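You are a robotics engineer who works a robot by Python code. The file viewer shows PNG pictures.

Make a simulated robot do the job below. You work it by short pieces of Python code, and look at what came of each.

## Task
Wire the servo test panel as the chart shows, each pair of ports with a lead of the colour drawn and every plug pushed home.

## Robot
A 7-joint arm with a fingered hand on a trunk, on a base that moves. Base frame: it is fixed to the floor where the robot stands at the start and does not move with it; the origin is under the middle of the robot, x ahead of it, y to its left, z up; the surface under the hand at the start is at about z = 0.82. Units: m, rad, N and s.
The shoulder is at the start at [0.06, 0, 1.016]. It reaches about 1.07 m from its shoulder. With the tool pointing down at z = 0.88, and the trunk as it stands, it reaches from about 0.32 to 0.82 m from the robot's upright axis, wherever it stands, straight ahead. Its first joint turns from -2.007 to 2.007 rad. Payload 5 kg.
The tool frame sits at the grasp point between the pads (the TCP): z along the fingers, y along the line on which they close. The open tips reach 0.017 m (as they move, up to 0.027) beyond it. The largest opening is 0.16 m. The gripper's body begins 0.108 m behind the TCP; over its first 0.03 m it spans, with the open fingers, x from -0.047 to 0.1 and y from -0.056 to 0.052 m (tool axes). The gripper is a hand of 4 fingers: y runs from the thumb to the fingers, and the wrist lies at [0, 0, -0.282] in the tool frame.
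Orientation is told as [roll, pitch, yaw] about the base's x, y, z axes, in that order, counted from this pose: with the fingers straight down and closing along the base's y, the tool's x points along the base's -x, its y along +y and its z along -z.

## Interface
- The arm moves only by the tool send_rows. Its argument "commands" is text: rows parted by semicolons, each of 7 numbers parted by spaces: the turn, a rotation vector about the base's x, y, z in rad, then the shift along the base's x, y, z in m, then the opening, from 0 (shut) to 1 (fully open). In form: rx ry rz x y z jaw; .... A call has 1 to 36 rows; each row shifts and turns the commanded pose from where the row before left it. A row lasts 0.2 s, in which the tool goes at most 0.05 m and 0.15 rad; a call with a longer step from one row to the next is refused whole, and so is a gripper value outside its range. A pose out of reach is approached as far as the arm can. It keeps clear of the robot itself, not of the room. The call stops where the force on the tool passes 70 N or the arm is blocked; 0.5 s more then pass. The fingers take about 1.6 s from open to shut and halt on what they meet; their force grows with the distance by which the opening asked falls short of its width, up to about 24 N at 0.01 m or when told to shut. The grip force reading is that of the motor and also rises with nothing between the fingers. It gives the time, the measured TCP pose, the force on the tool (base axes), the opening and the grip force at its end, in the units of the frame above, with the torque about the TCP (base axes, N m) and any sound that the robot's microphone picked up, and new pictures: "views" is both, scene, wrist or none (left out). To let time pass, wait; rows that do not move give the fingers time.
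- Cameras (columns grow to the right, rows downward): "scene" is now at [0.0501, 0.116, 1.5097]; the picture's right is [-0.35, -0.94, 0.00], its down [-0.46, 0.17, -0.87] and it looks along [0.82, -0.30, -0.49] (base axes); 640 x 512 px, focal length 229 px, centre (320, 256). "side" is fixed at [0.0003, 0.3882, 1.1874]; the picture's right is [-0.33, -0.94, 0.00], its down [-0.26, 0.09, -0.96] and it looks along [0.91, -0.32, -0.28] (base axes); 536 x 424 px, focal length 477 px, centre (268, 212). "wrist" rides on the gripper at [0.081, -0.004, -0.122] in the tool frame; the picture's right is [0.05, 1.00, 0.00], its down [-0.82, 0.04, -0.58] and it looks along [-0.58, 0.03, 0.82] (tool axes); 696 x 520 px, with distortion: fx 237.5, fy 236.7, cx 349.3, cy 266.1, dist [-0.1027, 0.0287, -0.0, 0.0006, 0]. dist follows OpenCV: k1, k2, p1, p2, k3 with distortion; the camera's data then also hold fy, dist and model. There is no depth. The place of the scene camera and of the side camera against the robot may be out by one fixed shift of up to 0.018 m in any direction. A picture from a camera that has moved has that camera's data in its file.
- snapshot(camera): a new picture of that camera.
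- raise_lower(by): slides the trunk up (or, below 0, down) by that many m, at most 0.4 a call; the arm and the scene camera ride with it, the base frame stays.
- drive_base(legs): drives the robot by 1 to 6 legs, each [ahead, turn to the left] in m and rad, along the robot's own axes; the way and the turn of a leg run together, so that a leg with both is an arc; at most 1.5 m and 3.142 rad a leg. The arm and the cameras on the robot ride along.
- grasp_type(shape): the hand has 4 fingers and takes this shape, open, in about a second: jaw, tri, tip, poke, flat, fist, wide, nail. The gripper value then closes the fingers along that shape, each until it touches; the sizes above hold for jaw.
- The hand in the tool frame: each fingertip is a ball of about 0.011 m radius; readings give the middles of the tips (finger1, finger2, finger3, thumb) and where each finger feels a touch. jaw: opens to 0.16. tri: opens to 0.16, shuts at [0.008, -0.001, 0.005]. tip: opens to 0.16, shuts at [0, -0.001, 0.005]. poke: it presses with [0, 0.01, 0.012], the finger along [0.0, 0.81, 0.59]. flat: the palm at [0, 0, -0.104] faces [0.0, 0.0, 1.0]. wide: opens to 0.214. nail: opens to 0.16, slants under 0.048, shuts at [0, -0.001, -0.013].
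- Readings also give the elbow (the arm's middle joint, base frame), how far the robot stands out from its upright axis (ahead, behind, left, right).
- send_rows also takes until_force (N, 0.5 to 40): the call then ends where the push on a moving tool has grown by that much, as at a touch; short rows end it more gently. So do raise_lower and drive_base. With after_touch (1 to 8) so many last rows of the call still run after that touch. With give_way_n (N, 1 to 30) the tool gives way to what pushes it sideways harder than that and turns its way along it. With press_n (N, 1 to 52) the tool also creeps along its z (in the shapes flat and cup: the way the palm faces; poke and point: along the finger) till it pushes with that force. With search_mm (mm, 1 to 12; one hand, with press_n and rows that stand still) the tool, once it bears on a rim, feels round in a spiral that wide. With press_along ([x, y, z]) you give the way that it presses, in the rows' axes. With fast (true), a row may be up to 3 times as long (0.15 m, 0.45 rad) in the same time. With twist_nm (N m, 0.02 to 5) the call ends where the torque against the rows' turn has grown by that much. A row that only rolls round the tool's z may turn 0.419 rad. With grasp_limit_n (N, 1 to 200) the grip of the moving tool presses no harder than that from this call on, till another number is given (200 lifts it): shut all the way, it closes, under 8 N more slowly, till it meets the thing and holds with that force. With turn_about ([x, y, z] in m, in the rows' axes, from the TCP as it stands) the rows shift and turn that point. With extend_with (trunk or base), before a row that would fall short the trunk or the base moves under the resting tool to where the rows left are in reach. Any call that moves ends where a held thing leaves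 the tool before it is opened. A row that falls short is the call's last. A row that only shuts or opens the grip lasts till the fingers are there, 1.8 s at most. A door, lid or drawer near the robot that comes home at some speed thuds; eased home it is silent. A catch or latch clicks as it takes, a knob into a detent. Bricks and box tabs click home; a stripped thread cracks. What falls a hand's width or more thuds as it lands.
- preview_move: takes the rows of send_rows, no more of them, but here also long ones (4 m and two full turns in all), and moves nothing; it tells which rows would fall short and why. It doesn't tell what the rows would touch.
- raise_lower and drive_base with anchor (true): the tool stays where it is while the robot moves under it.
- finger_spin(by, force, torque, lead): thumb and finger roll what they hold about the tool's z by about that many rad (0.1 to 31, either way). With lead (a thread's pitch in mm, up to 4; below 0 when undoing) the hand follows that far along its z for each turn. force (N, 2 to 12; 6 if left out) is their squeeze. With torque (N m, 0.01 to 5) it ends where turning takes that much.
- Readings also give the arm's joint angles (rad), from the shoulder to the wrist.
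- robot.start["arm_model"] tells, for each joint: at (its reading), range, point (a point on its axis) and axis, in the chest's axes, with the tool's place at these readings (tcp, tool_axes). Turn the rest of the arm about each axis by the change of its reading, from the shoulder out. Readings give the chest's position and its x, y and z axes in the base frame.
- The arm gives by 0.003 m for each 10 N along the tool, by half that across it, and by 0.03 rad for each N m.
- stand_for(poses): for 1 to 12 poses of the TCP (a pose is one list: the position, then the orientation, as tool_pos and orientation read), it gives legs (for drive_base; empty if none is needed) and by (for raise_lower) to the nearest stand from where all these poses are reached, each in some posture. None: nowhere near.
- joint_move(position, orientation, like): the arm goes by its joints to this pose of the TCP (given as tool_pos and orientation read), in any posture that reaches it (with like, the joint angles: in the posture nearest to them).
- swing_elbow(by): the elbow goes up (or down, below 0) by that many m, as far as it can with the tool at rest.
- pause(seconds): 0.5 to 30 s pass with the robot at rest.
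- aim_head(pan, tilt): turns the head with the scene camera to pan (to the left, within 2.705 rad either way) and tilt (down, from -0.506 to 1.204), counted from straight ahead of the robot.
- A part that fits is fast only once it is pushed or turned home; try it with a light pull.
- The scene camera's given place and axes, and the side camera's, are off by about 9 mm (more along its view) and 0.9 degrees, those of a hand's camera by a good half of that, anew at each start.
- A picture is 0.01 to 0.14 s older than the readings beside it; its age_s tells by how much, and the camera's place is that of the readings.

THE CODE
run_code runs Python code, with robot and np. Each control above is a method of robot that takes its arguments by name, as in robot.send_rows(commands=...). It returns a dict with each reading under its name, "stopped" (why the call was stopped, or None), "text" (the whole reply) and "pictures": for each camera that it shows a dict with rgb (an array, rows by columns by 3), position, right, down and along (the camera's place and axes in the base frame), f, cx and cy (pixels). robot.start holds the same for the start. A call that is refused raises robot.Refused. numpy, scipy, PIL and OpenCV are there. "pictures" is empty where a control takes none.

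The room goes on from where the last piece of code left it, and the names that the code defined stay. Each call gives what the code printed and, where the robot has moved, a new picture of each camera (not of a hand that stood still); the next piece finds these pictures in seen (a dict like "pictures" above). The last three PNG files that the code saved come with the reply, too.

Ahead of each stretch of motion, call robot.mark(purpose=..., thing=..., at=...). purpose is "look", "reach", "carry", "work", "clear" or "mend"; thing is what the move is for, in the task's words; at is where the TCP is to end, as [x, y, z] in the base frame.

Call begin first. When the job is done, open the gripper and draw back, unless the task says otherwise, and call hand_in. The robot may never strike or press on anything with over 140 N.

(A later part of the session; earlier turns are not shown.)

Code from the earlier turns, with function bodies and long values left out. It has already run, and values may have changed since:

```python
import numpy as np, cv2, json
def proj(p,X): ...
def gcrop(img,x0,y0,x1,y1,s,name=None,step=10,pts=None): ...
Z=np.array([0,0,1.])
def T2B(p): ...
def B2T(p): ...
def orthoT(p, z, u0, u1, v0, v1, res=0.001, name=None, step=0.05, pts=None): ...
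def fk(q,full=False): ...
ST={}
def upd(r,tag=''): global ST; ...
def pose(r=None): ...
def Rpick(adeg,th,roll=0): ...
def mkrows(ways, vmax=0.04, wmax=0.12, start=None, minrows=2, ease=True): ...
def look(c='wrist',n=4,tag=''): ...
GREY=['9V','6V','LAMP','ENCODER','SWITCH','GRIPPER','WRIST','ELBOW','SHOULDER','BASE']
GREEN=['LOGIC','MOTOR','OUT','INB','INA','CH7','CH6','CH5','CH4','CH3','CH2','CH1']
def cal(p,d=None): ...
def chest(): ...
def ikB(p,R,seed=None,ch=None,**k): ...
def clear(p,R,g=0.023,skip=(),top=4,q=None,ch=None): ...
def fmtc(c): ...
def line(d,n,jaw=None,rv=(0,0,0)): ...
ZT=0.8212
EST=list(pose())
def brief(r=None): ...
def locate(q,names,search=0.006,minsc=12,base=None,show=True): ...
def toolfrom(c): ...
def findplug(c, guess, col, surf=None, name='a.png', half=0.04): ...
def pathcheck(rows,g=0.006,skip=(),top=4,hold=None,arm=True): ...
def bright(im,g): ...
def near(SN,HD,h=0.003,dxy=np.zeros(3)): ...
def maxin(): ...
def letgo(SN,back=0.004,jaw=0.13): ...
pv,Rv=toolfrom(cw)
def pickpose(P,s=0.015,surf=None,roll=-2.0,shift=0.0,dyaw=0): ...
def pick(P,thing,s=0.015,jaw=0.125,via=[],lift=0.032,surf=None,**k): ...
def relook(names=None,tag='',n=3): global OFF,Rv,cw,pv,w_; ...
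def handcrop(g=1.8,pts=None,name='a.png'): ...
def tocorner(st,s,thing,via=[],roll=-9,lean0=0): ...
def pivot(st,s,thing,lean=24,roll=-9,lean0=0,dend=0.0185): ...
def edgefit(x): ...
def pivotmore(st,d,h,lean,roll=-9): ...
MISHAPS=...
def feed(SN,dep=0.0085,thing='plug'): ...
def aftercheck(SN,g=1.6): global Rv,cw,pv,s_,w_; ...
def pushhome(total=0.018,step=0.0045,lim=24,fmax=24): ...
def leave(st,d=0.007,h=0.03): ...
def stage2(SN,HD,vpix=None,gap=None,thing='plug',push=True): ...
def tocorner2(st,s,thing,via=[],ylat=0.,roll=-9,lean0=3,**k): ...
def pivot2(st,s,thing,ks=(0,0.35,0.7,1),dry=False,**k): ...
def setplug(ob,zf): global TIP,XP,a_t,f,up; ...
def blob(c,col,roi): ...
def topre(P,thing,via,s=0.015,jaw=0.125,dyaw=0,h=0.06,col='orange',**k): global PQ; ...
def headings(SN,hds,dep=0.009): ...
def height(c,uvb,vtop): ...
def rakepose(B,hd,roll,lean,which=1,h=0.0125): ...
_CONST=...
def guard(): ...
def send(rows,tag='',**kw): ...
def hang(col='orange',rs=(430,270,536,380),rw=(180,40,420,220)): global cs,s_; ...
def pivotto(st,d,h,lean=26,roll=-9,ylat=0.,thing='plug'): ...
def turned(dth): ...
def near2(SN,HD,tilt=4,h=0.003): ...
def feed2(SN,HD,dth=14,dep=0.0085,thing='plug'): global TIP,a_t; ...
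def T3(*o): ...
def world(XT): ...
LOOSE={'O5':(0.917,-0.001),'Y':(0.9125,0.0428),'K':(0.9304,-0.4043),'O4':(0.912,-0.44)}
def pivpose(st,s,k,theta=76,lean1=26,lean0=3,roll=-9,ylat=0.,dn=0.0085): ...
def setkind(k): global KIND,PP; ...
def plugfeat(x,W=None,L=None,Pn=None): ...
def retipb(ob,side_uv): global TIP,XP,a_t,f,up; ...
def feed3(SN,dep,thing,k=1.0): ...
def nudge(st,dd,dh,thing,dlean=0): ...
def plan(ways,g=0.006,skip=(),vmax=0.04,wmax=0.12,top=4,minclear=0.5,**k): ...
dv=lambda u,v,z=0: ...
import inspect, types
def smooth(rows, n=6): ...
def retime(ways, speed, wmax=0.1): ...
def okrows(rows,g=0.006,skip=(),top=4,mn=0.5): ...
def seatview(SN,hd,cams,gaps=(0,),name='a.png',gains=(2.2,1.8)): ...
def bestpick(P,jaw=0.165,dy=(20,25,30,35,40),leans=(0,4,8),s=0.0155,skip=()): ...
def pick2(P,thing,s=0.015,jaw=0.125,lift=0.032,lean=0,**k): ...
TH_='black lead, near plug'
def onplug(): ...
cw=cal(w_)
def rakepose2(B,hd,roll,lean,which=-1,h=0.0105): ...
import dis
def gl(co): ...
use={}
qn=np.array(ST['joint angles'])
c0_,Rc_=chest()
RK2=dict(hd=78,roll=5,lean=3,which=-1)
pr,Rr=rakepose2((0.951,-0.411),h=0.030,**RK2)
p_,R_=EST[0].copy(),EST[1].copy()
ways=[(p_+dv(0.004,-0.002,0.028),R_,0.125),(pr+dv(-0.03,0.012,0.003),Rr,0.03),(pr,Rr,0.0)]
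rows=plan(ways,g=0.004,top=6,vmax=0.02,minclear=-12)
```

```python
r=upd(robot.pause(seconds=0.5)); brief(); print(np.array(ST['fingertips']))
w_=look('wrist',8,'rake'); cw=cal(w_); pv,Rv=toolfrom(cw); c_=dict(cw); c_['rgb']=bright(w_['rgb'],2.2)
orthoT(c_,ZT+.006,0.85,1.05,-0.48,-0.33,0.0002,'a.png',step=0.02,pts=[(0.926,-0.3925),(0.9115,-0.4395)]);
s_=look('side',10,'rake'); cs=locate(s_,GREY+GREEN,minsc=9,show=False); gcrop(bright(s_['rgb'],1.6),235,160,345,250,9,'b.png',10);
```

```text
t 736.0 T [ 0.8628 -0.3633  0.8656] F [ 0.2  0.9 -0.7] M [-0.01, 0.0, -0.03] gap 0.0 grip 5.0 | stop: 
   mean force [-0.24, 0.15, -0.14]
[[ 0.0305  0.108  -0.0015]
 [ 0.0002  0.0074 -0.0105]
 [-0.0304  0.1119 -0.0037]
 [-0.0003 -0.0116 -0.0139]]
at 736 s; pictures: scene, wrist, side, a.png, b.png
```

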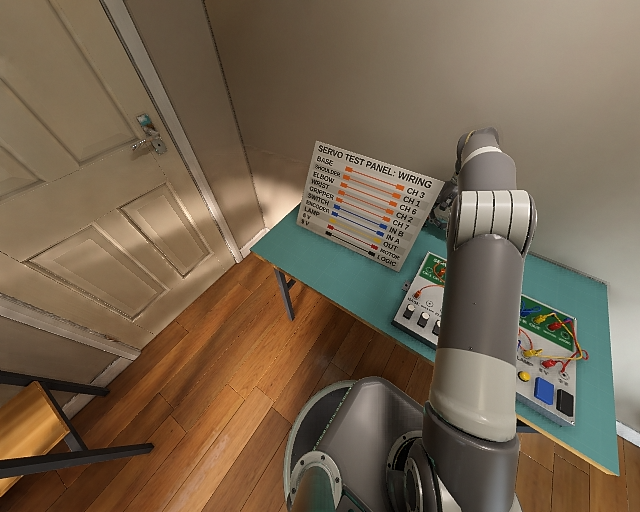

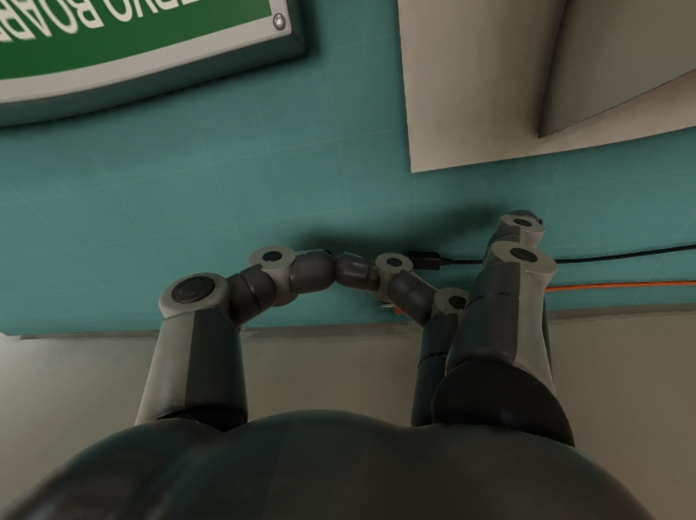

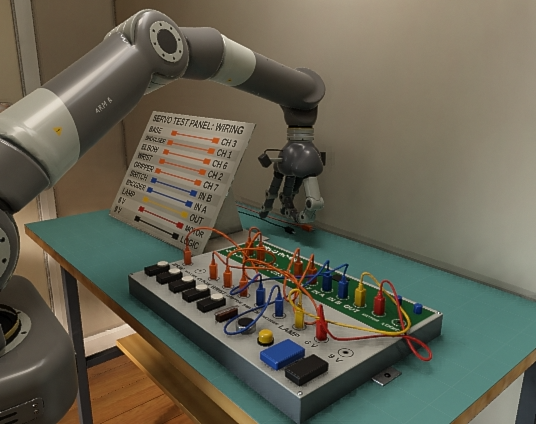

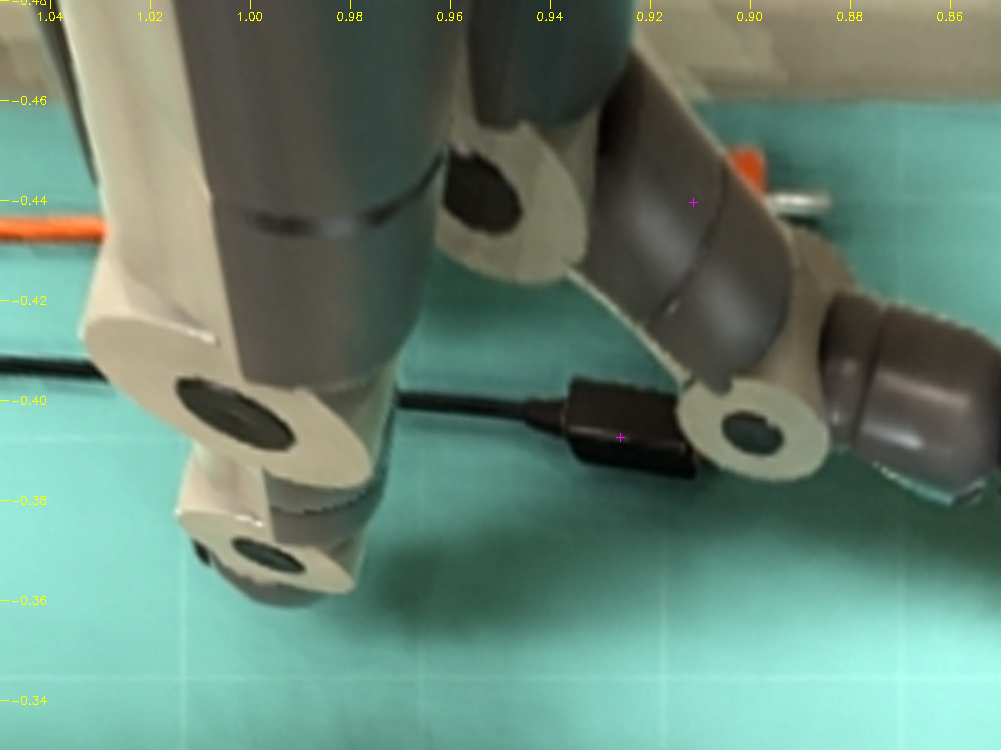

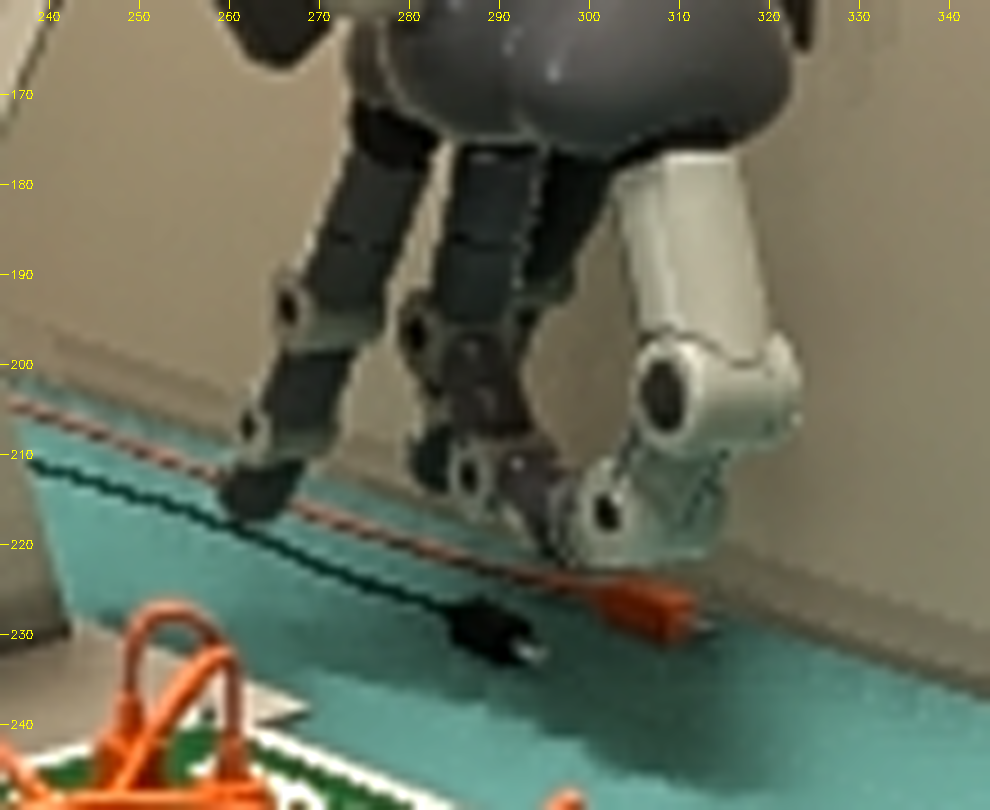

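```python
r=upd(robot.pause(seconds=1.0)); F3=np.array(ST['fingertips'][2]); print(np.array(ST['fingertips']))
relook(tag='rake',n=2); Bc=pv+Rv@F3; print('ball',B2T(Bc))
```

```text
[[ 0.0297  0.1058  0.0006]
 [ 0.0002  0.0074 -0.0105]
 [-0.0301  0.0992  0.002 ]
 [-0.0003 -0.0116 -0.0139]]
no rings
OFF [ 0.2  0.3 -0.9]
ball [ 0.953  -0.413   0.8547]
at 737 s; pictures: scene, wrist, side
```

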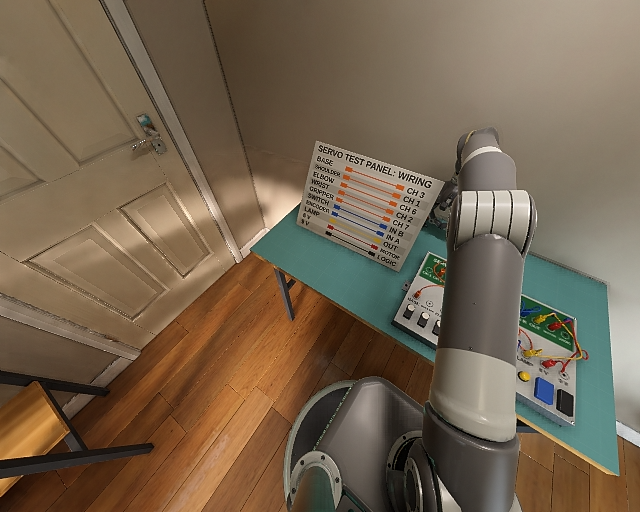

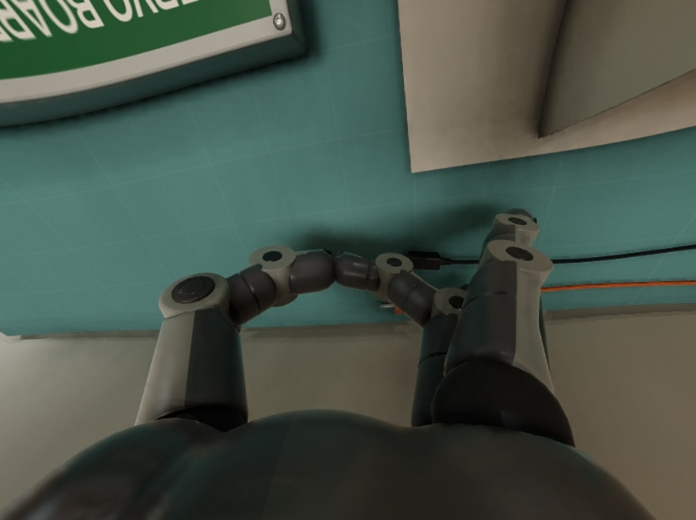

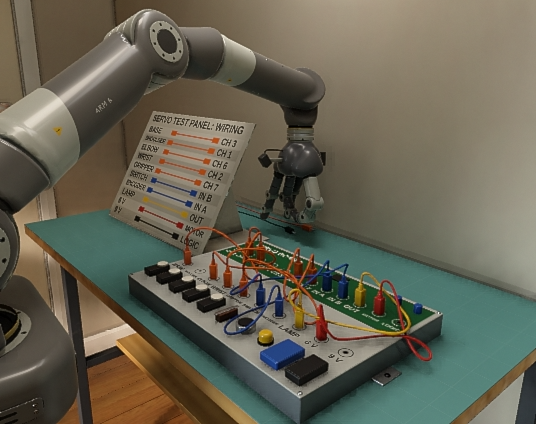

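```python
robot.mark(purpose='reach',thing=TH_,at=list(EST[0]-Z*0.024))
send(line(-Z*0.016,2)); r=send(line(-Z*0.012,5),until_force=1.5); brief(); onplug()
LOOSE.pop('K',None); p_,R_=EST[0].copy(),EST[1].copy(); PD0=p_.copy()
ways=[(p_+dv(-0.003,0.0065,0.0010),R_,0.),(p_+dv(-0.042,0.0155,0.0006),R_,0.)]
rows=mkrows(ways,0.006,0.1,start=tuple(EST)); pathcheck(rows,0.004,{'table'},3)
robot.mark(purpose='work',thing=TH_,at=list(p_+dv(-0.098,0.024))); send(rows,until_force=4); brief(); onplug()
w_=look('wrist',6,'rake'); cw=cal(w_); pv,Rv=toolfrom(cw); c_=dict(cw); c_['rgb']=bright(w_['rgb'],2.2)
orthoT(c_,ZT+.006,0.81,1.01,-0.48,-0.33,0.0002,'a.png',step=0.02,pts=[(0.924,-0.395),B2T(pv+Rv@np.array(ST['fingertips'][2]))]);
```

```text
t 739.3 T [ 0.8643 -0.3636  0.8408] F [ 0.2 -0.3  0.6] M [-0.01, -0.09, 0.0] gap 0.0 grip 5.2 | stop: stopped in row 5: the force on the tool changed by as much as was aske
   touch [None, None, [-0.0314, 0.1013, 0.0114], None]
ball [ 0.9556 -0.4131  0.8285] contact [ 0.9557 -0.4142  0.8192]
clearance: spare/chartfoot 5.6@9; forearm/chart 18.2@0; spare/loose O4 20.0@0 | rows 10 q [-0.47  0.89 -0.39  1.12 -0.19  1.49 -1.72]
t 741.8 T [ 0.8204 -0.3477  0.8419] F [ 0.3 -1.1 -0.3] M [-0.07, -0.03, -0.04] gap 0.0 grip 4.9 | stop: 
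ball [ 0.9116 -0.3964  0.8307] contact None
at 742 s; pictures: scene, wrist, side, a.png
```

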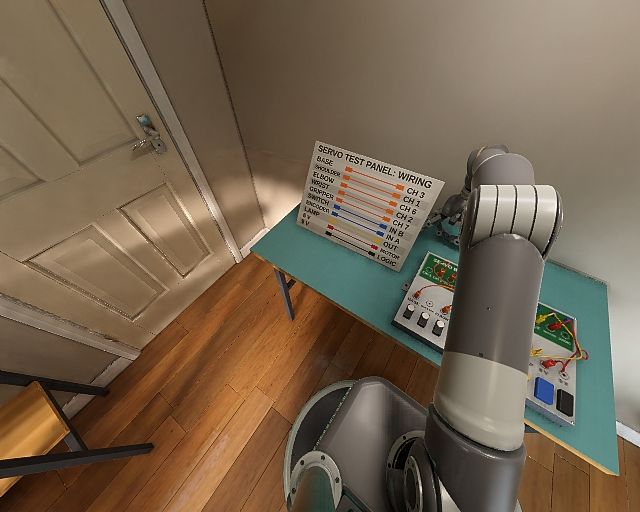

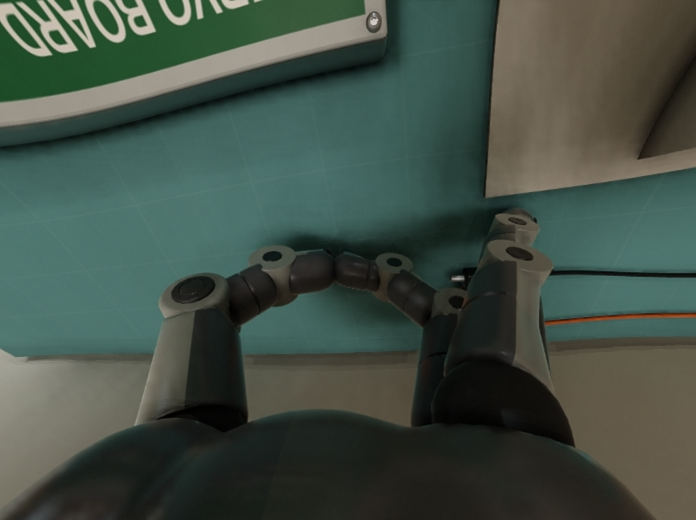

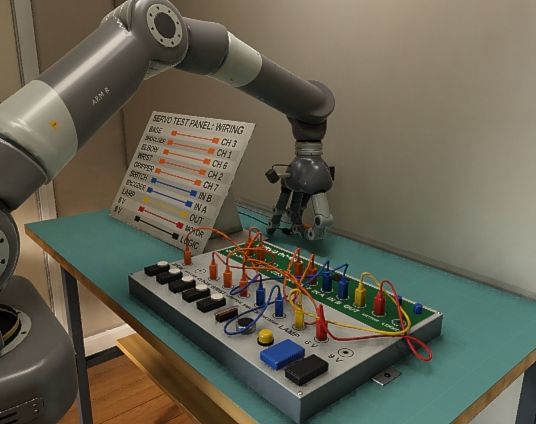

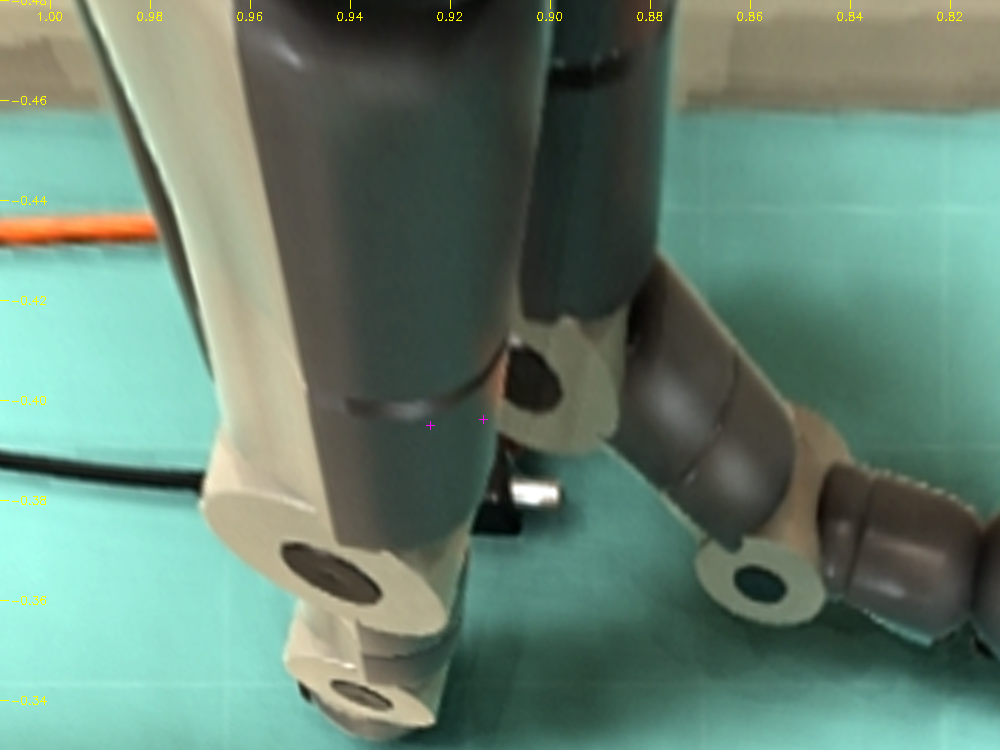

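```python
MISHAPS.append('t=741: side hook on the black plug slipped again')
Bc=pv+Rv@np.array([-0.030,0.0995,0.002]); print(B2T(Bc)); OFF=EST[0]-pv
R1=Rpick(78,5,5); tgt=T2B([0.9415,-0.3836,ZT+0.026]); p1=tgt-R1@np.array([-0.030,0.0995,0.002])+OFF
p_,R_=EST[0].copy(),EST[1].copy(); LOOSE['K']=(0.920,-0.382)
ways=[(p_+dv(0.0,-0.002,0.014),R_,0.),(p1+dv(-0.010,-0.005,0.002),R1,0.),(p1,R1,0.)]
rows=plan(ways,g=0.004,top=8,vmax=0.012,minclear=-6)
if rows is not None:
    robot.mark(purpose='mend',thing=TH_,at=list(p1-Z*0.008)); send(rows); brief(); relook(tag='rake',n=6); print(np.array(ST['fingertips']))
    Bc=pv+Rv@np.array(ST['fingertips'][2]); print('ball',B2T(Bc)); c_=dict(cw); c_['rgb']=bright(w_['rgb'],2.2)
    orthoT(c_,ZT+.006,0.83,1.03,-0.48,-0.33,0.0002,'a.png',step=0.02,pts=[(0.920,-0.382),B2T(Bc)]);
```

```text
[ 0.9127 -0.397   0.8306]
clearance: spare/loose K 0.1@0; spare/table 2.1@0; spare/chartfoot 9.0@0; spare/chart 18.8@5; camera/chart 19.8@5; spare/loose O4 24.9@0; nail/table 25.3@0; fingertip/table 26.4@0 | rows 6 q [-0.5   0.88 -0.38  1.08 -0.23  1.6  -1.72]
t 743.3 T [ 0.8512 -0.3353  0.8582] F [-0.1  0.7  0.8] M [-0.02, 0.04, 0.01] gap 0.0 grip 5.1 | stop: 
no rings
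OFF [-1.4 -0.6 -0.2]
[[ 0.0297  0.1058  0.0006]
 [ 0.0002  0.0074 -0.0105]
 [-0.0296  0.0999  0.0016]
 [-0.0003 -0.0116 -0.0139]]
ball [ 0.9434 -0.3835  0.8462]
at 743 s; pictures: scene, wrist, side, a.png
```

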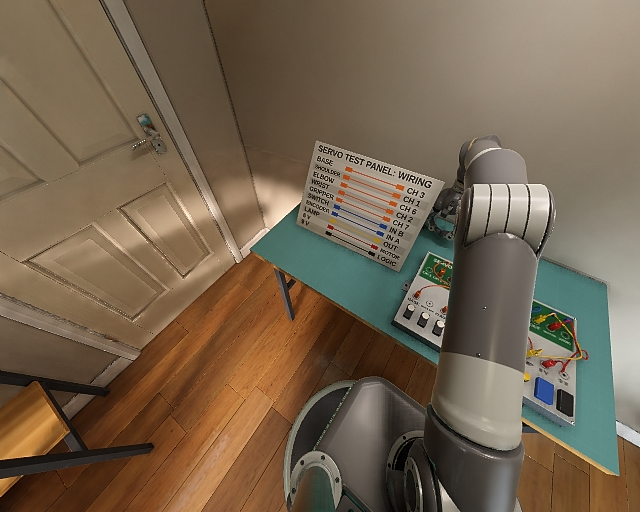

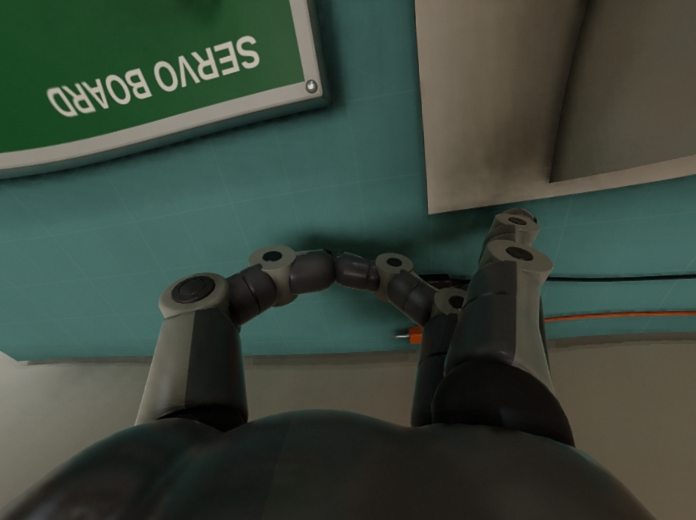

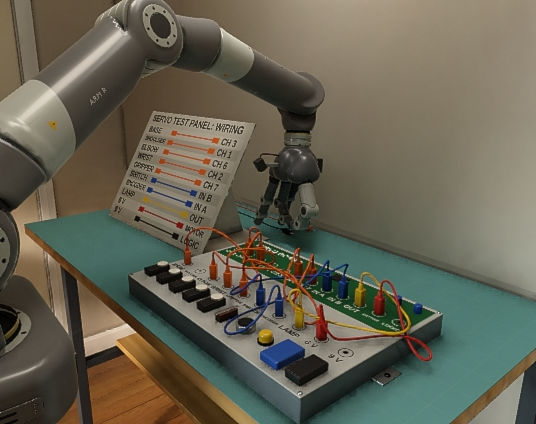

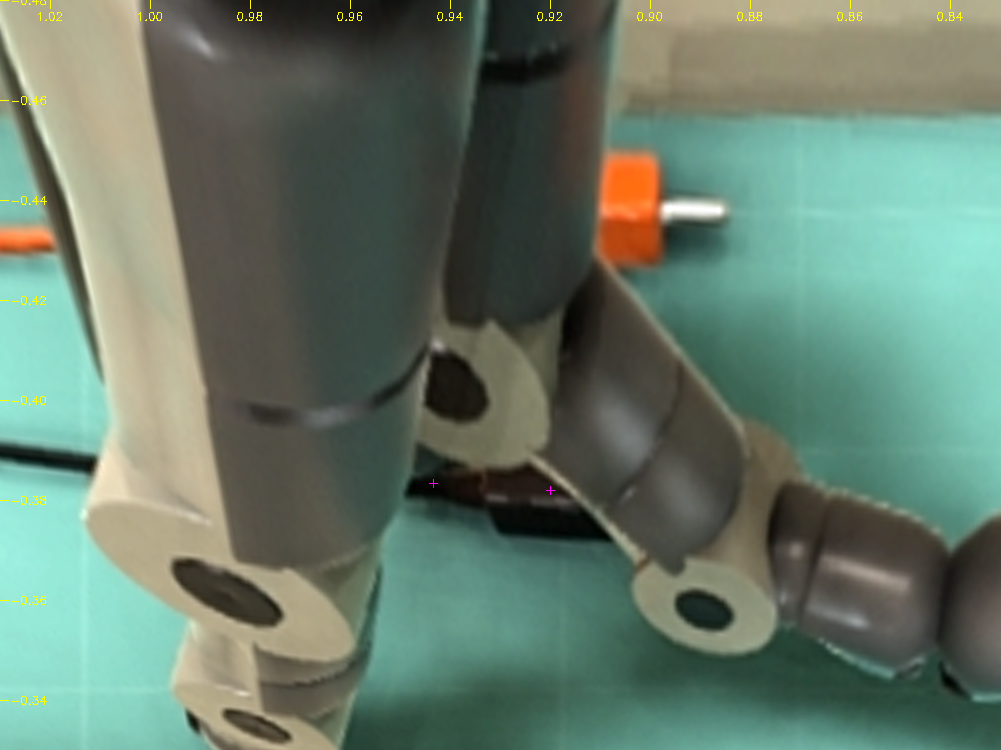

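```python
robot.mark(purpose='reach',thing=TH_,at=list(EST[0]-Z*0.009))
r=send(line(dv(-0.0015,0.001,-0.002),2)+line(-Z*0.011,6),until_force=1.2); brief(); onplug()
relook(tag='rake',n=2); Bc=pv+Rv@np.array(ST['fingertips'][2]); print('ball',B2T(Bc))
```

```text
t 745.3 T [ 0.8503 -0.3354  0.8515] F [0.  0.  1.5] M [-0.01, -0.07, -0.02] gap 0.0 grip 5.0 | stop: stopped in row 7: the force on the tool changed by as much as was aske
   touch [None, None, [-0.0297, 0.0983, 0.0097], None]
ball [ 0.942  -0.3864  0.84  ] contact [ 0.9392 -0.3837  0.8311]
no rings
OFF [ 0.5 -0.3 -0.4]
ball [ 0.9411 -0.3857  0.8407]
at 745 s; pictures: scene, wrist, side
```

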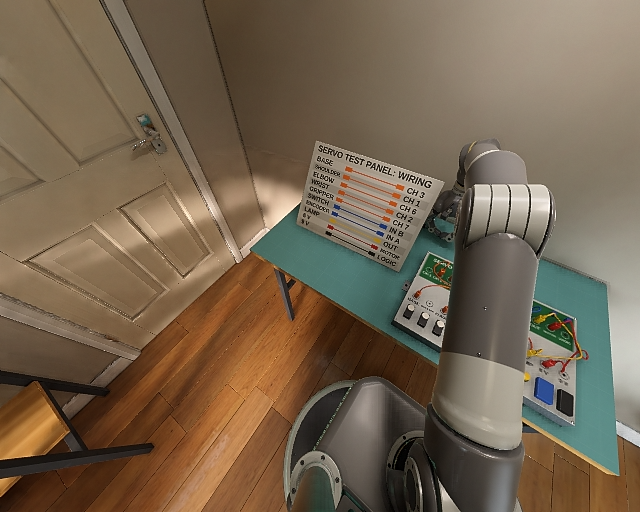

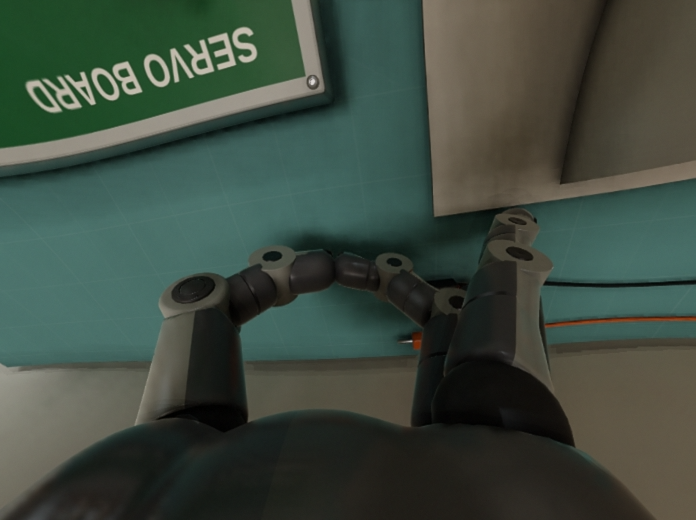

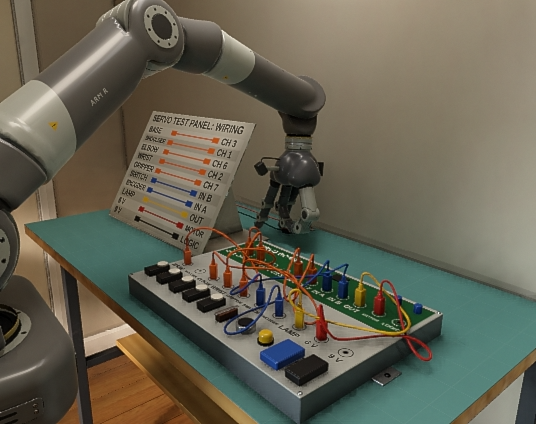

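```python
w_=look('wrist',8,'rake'); cw=cal(w_); c_=dict(cw); c_['rgb']=bright(w_['rgb'],2.8)
orthoT(c_,ZT+.006,0.88,0.98,-0.42,-0.35,0.0001,'a.png',step=0.01,pts=[(0.920,-0.382),B2T(Bc)]);
s_=look('side',10,'rake'); cs=locate(s_,GREY+GREEN,minsc=9,show=False); gcrop(bright(s_['rgb'],2.0),255,200,325,250,14,'b.png',5,proj(cs,[Bc,T2B([0.920,-0.382,ZT+.006]),T2B([0.897,-0.381,ZT+.006])]));
```

```text
at 745 s; pictures: a.png, b.png
```

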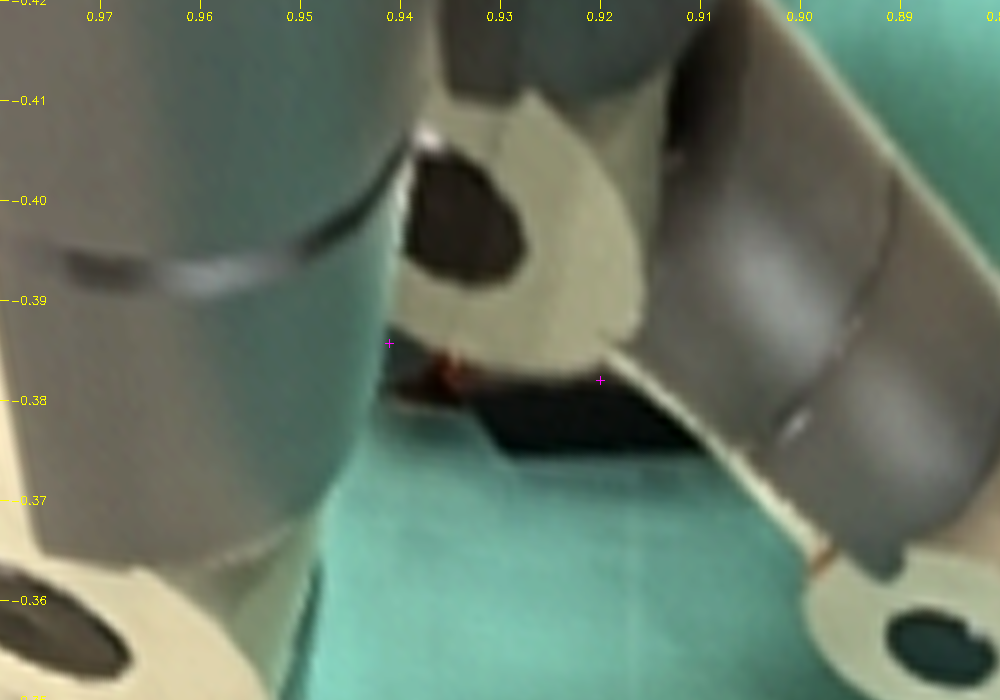

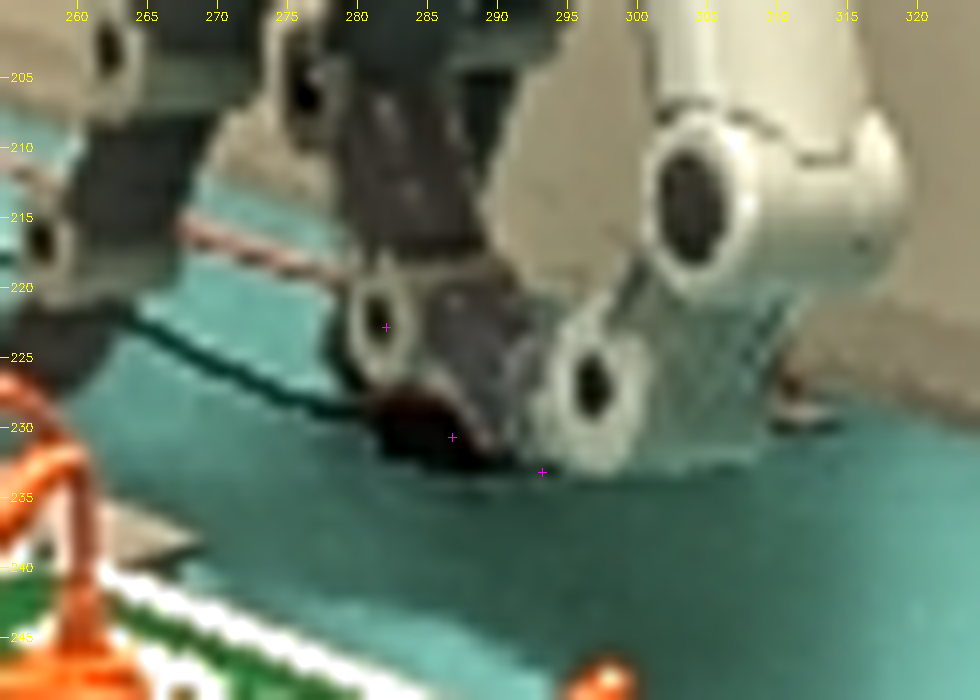

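```python
robot.mark(purpose='work',thing=TH_,at=list(EST[0]+dv(-0.09,0.004)))
LOOSE.pop('K',None)
r=send([[0,0,0,*dv(-0.001,0.001,0),0.],[0,0,0,*dv(-0.003,0.001,-0.0002),0.]]+line(dv(-0.021,0.001,-0.0004),5)); brief(); onplug()
w_=look('wrist',6,'rake'); cw=cal(w_); pv,Rv=toolfrom(cw); Bc=pv+Rv@np.array(ST['fingertips'][2]); c_=dict(cw); c_['rgb']=bright(w_['rgb'],2.5)
orthoT(c_,ZT+.006,0.81,1.01,-0.48,-0.33,0.0002,'a.png',step=0.02,pts=[(0.920,-0.382),B2T(Bc)]);
```

```text
t 747.0 T [ 0.8228 -0.3314  0.8506] F [ 0.8 -0.1  1.2] M [0.0, -0.14, 0.08] gap 0.0 grip 4.7 | stop: 
   touch [None, None, [-0.0304, 0.1015, 0.0085], None]
ball [ 0.9167 -0.3813  0.8388] contact [ 0.9148 -0.381   0.8311]
at 747 s; pictures: scene, wrist, side, a.png
```

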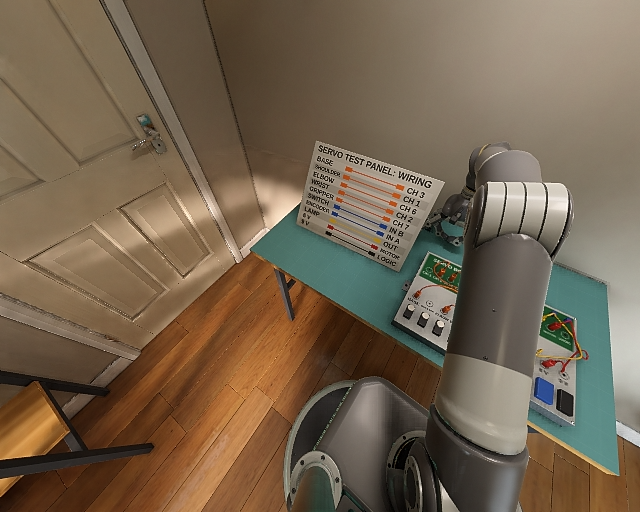

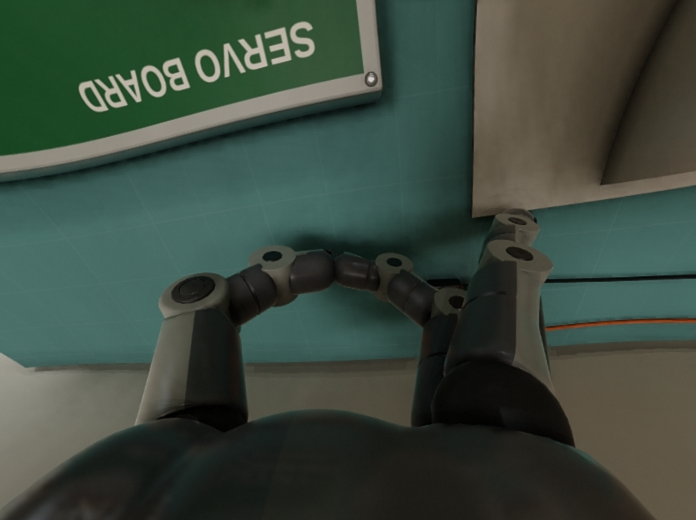

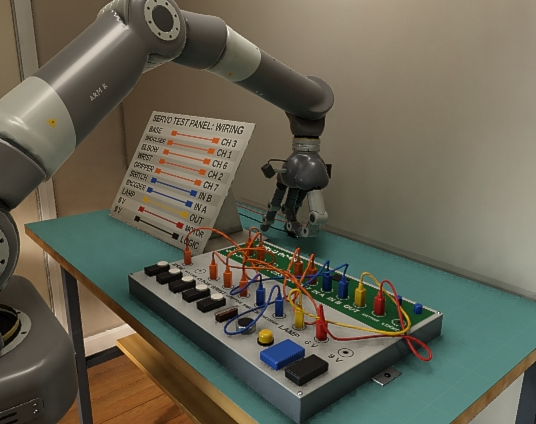

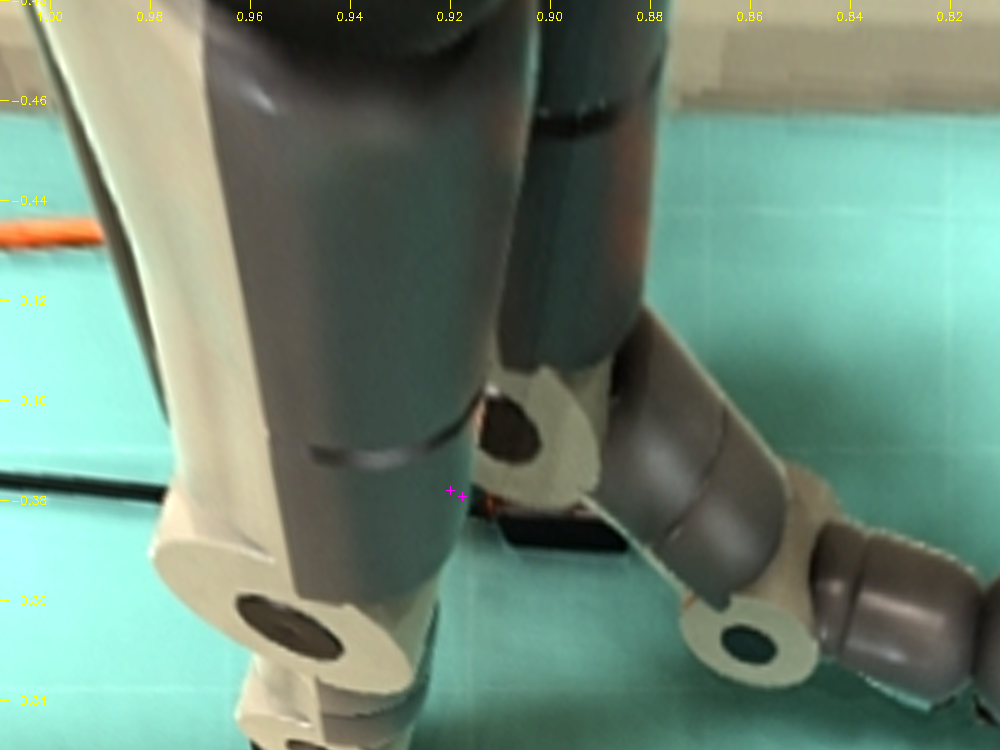

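```python
r=send([[0,0,0,*dv(-0.003,0,0),0.]]+line(dv(-0.088,-0.002,-0.0008),11)+[[0,0,0,*dv(-0.003,0,0),0.]]); brief(); onplug()
w_=look('wrist',6,'rake'); cw=cal(w_); pv,Rv=toolfrom(cw); Bc=pv+Rv@np.array(ST['fingertips'][2]); c_=dict(cw); c_['rgb']=bright(w_['rgb'],2.5)
orthoT(c_,ZT+.006,0.72,0.92,-0.48,-0.33,0.0002,'a.png',step=0.02,pts=[B2T(Bc)]);
```

```text
t 749.8 T [ 0.7309 -0.3313  0.8506] F [ 1.4 -1.4  1.1] M [-0.03, -0.16, 0.06] gap 0.0 grip 5.3 | stop: 
   touch [None, None, [-0.0319, 0.1005, 0.0073], None]
ball [ 0.8252 -0.3819  0.8397] contact [ 0.8217 -0.3823  0.8325]
at 750 s; pictures: scene, wrist, side, a.png
```

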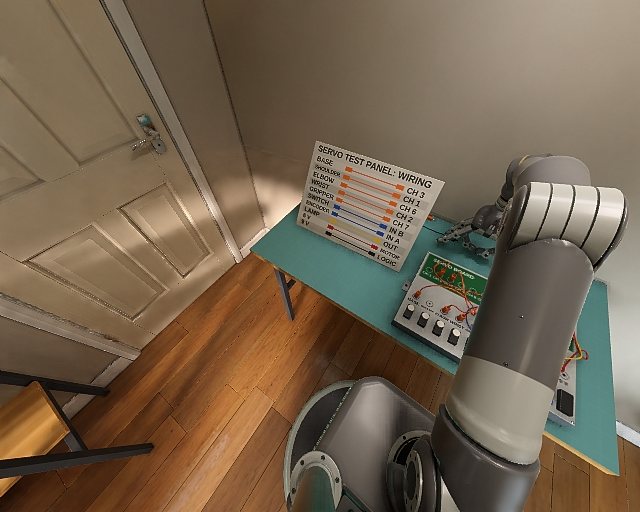

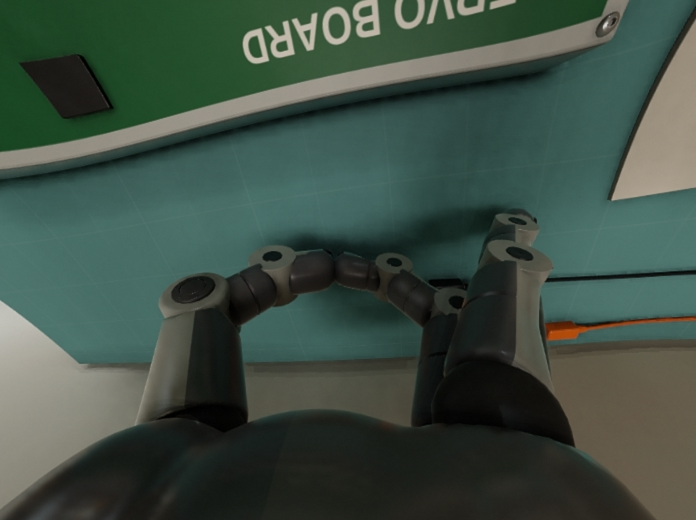

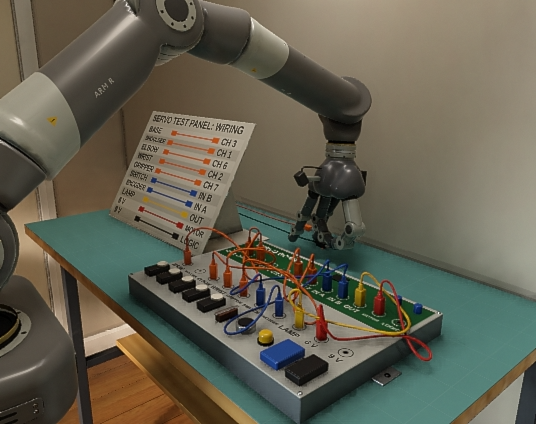

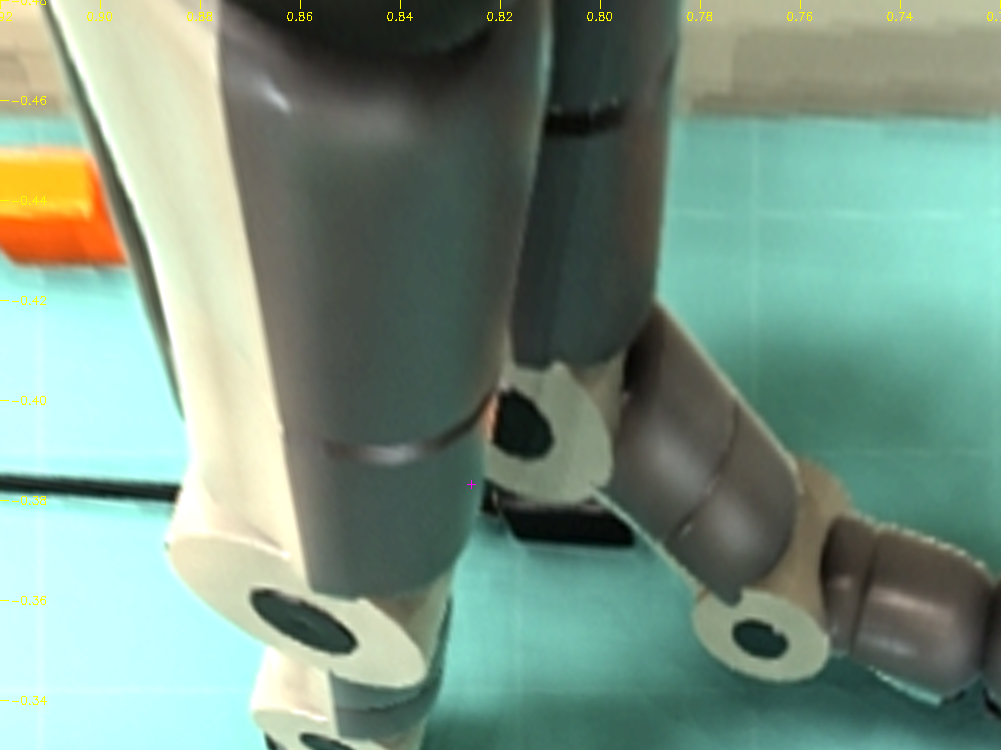

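```python
p_,R_=EST[0].copy(),EST[1].copy()
ways=[(p_+dv(-0.28,0.003,0),R_,0.),(p_+dv(-0.39,0.020,0),R_,0.)]
rows=plan(ways,g=0.004,skip={'table'},vmax=0.014)
if rows is not None:
    robot.mark(purpose='work',thing=TH_,at=list(ways[-1][0])); r=send(rows,press_n=1.4); brief(); onplug()
    w_=look('wrist',6,'rake'); cw=cal(w_); pv,Rv=toolfrom(cw); Bc=pv+Rv@np.array(ST['fingertips'][2]); c_=dict(cw); c_['rgb']=bright(w_['rgb'],2.0)
    orthoT(c_,ZT+.006,0.34,0.64,-0.48,-0.26,0.0003,'a.png',step=0.02,pts=[B2T(Bc)]);
```

```text
clearance: wrist/wall 44.2@8; spare/panel 47.4@29; forearm/wall 48.0@8; palm/wall 60.7@9 | rows 30 q [ 0.27  1.02 -0.38  0.84 -0.28  1.65 -2.44]
t 756.2 T [ 0.3405 -0.3126  0.8535] F [1. 0. 0.] M [0.0, -0.03, 0.02] gap 0.0 grip 5.1 | stop: 
   touch [None, None, [-0.0326, 0.0972, 0.0098], None]
ball [ 0.4319 -0.3637  0.8418] contact [ 0.4276 -0.3635  0.8328]
at 756 s; pictures: scene, wrist, side, a.png
```

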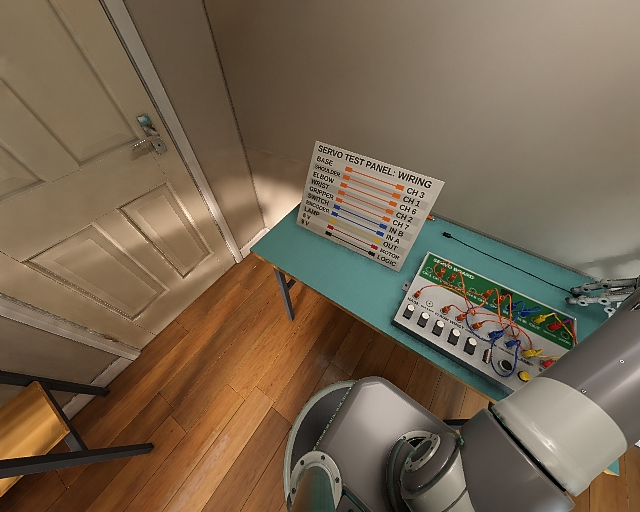

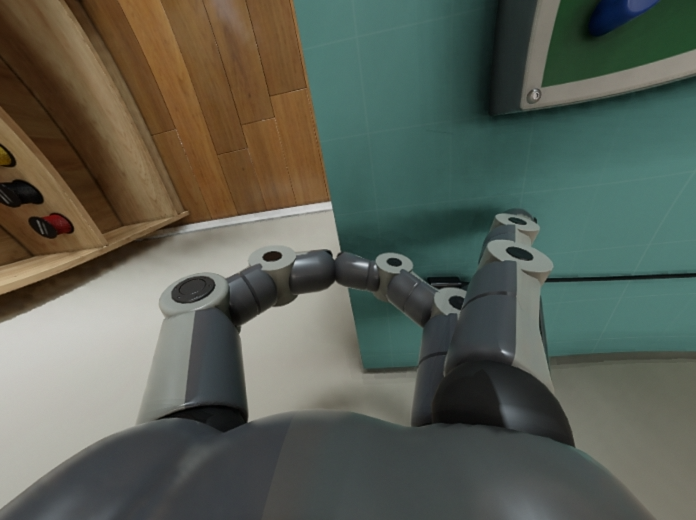

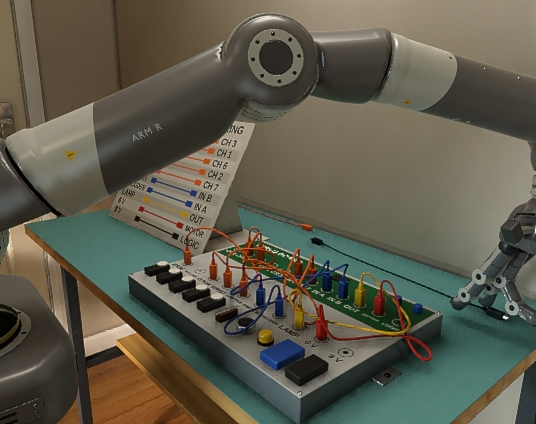

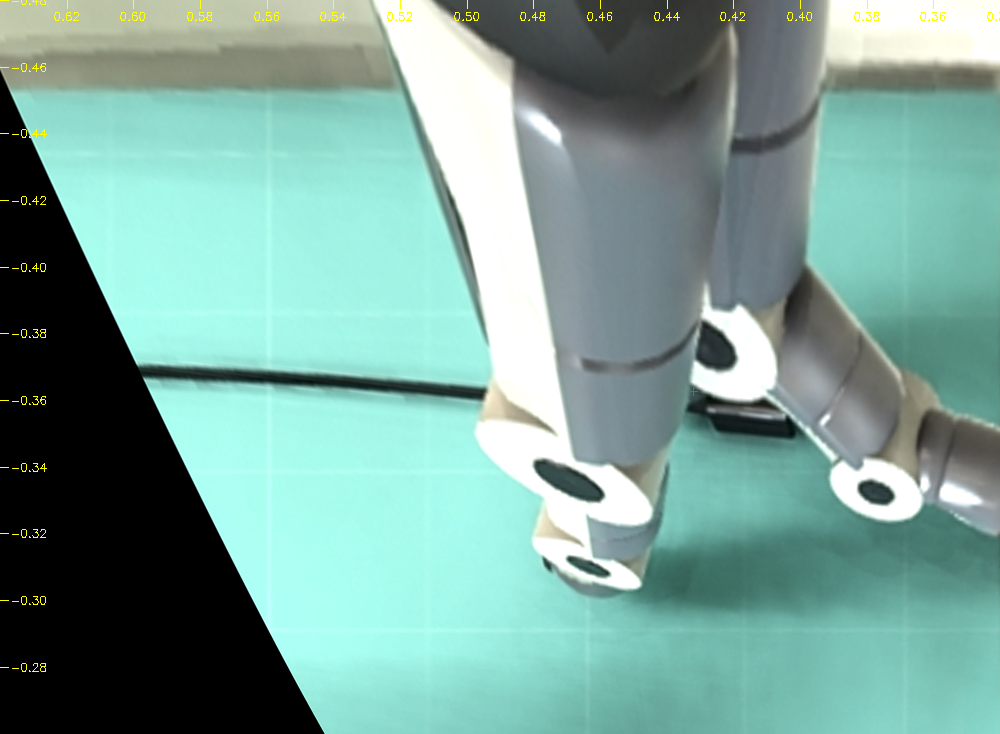

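```python
setkind('barrel'); LOOSE['K2']=(0.83,-0.382)
p_,R_=EST[0].copy(),EST[1].copy(); PKb=np.array([0.414,-0.359,177.])
via=[(p_+dv(0.001,0,0.025),R_),(T2B([0.362,-0.298,0.91]),Rpick(45,2,1)),(T2B([0.385,-0.30,0.915]),Rpick(-25,0,0)),(T2B([0.41,-0.33,0.905]),Rpick(-100,0,-1))]
PKc=topre(PKb,TH_,via,s=0.0155,jaw=0.14,dyaw=17,h=0.055,col='black')
```

```text
at grip: spare/table 6.3; spare/panel 10.9; thumb/wall 19.2
clearance: thumb/wall 22.2@38; spare/wall 27.9@15; spare/panel 29.2@38; spare/table 30.2@0 | rows 39 q [-0.11  1.21 -1.25  0.88  0.44  1.93  1.5 ]
t 764.9 T [ 0.4268 -0.3539  0.8759] F [ 0.2 -1.7  0. ] M [0.0, 0.03, -0.01] gap 0.0217 grip 0.1 | stop: 
no rings
OFF [ 0.4  0.4 -0.7]
black plug at [ 0.4169 -0.3608] dir 177.1 fit 0.89
at 765 s; pictures: scene, wrist, side, a.png
```

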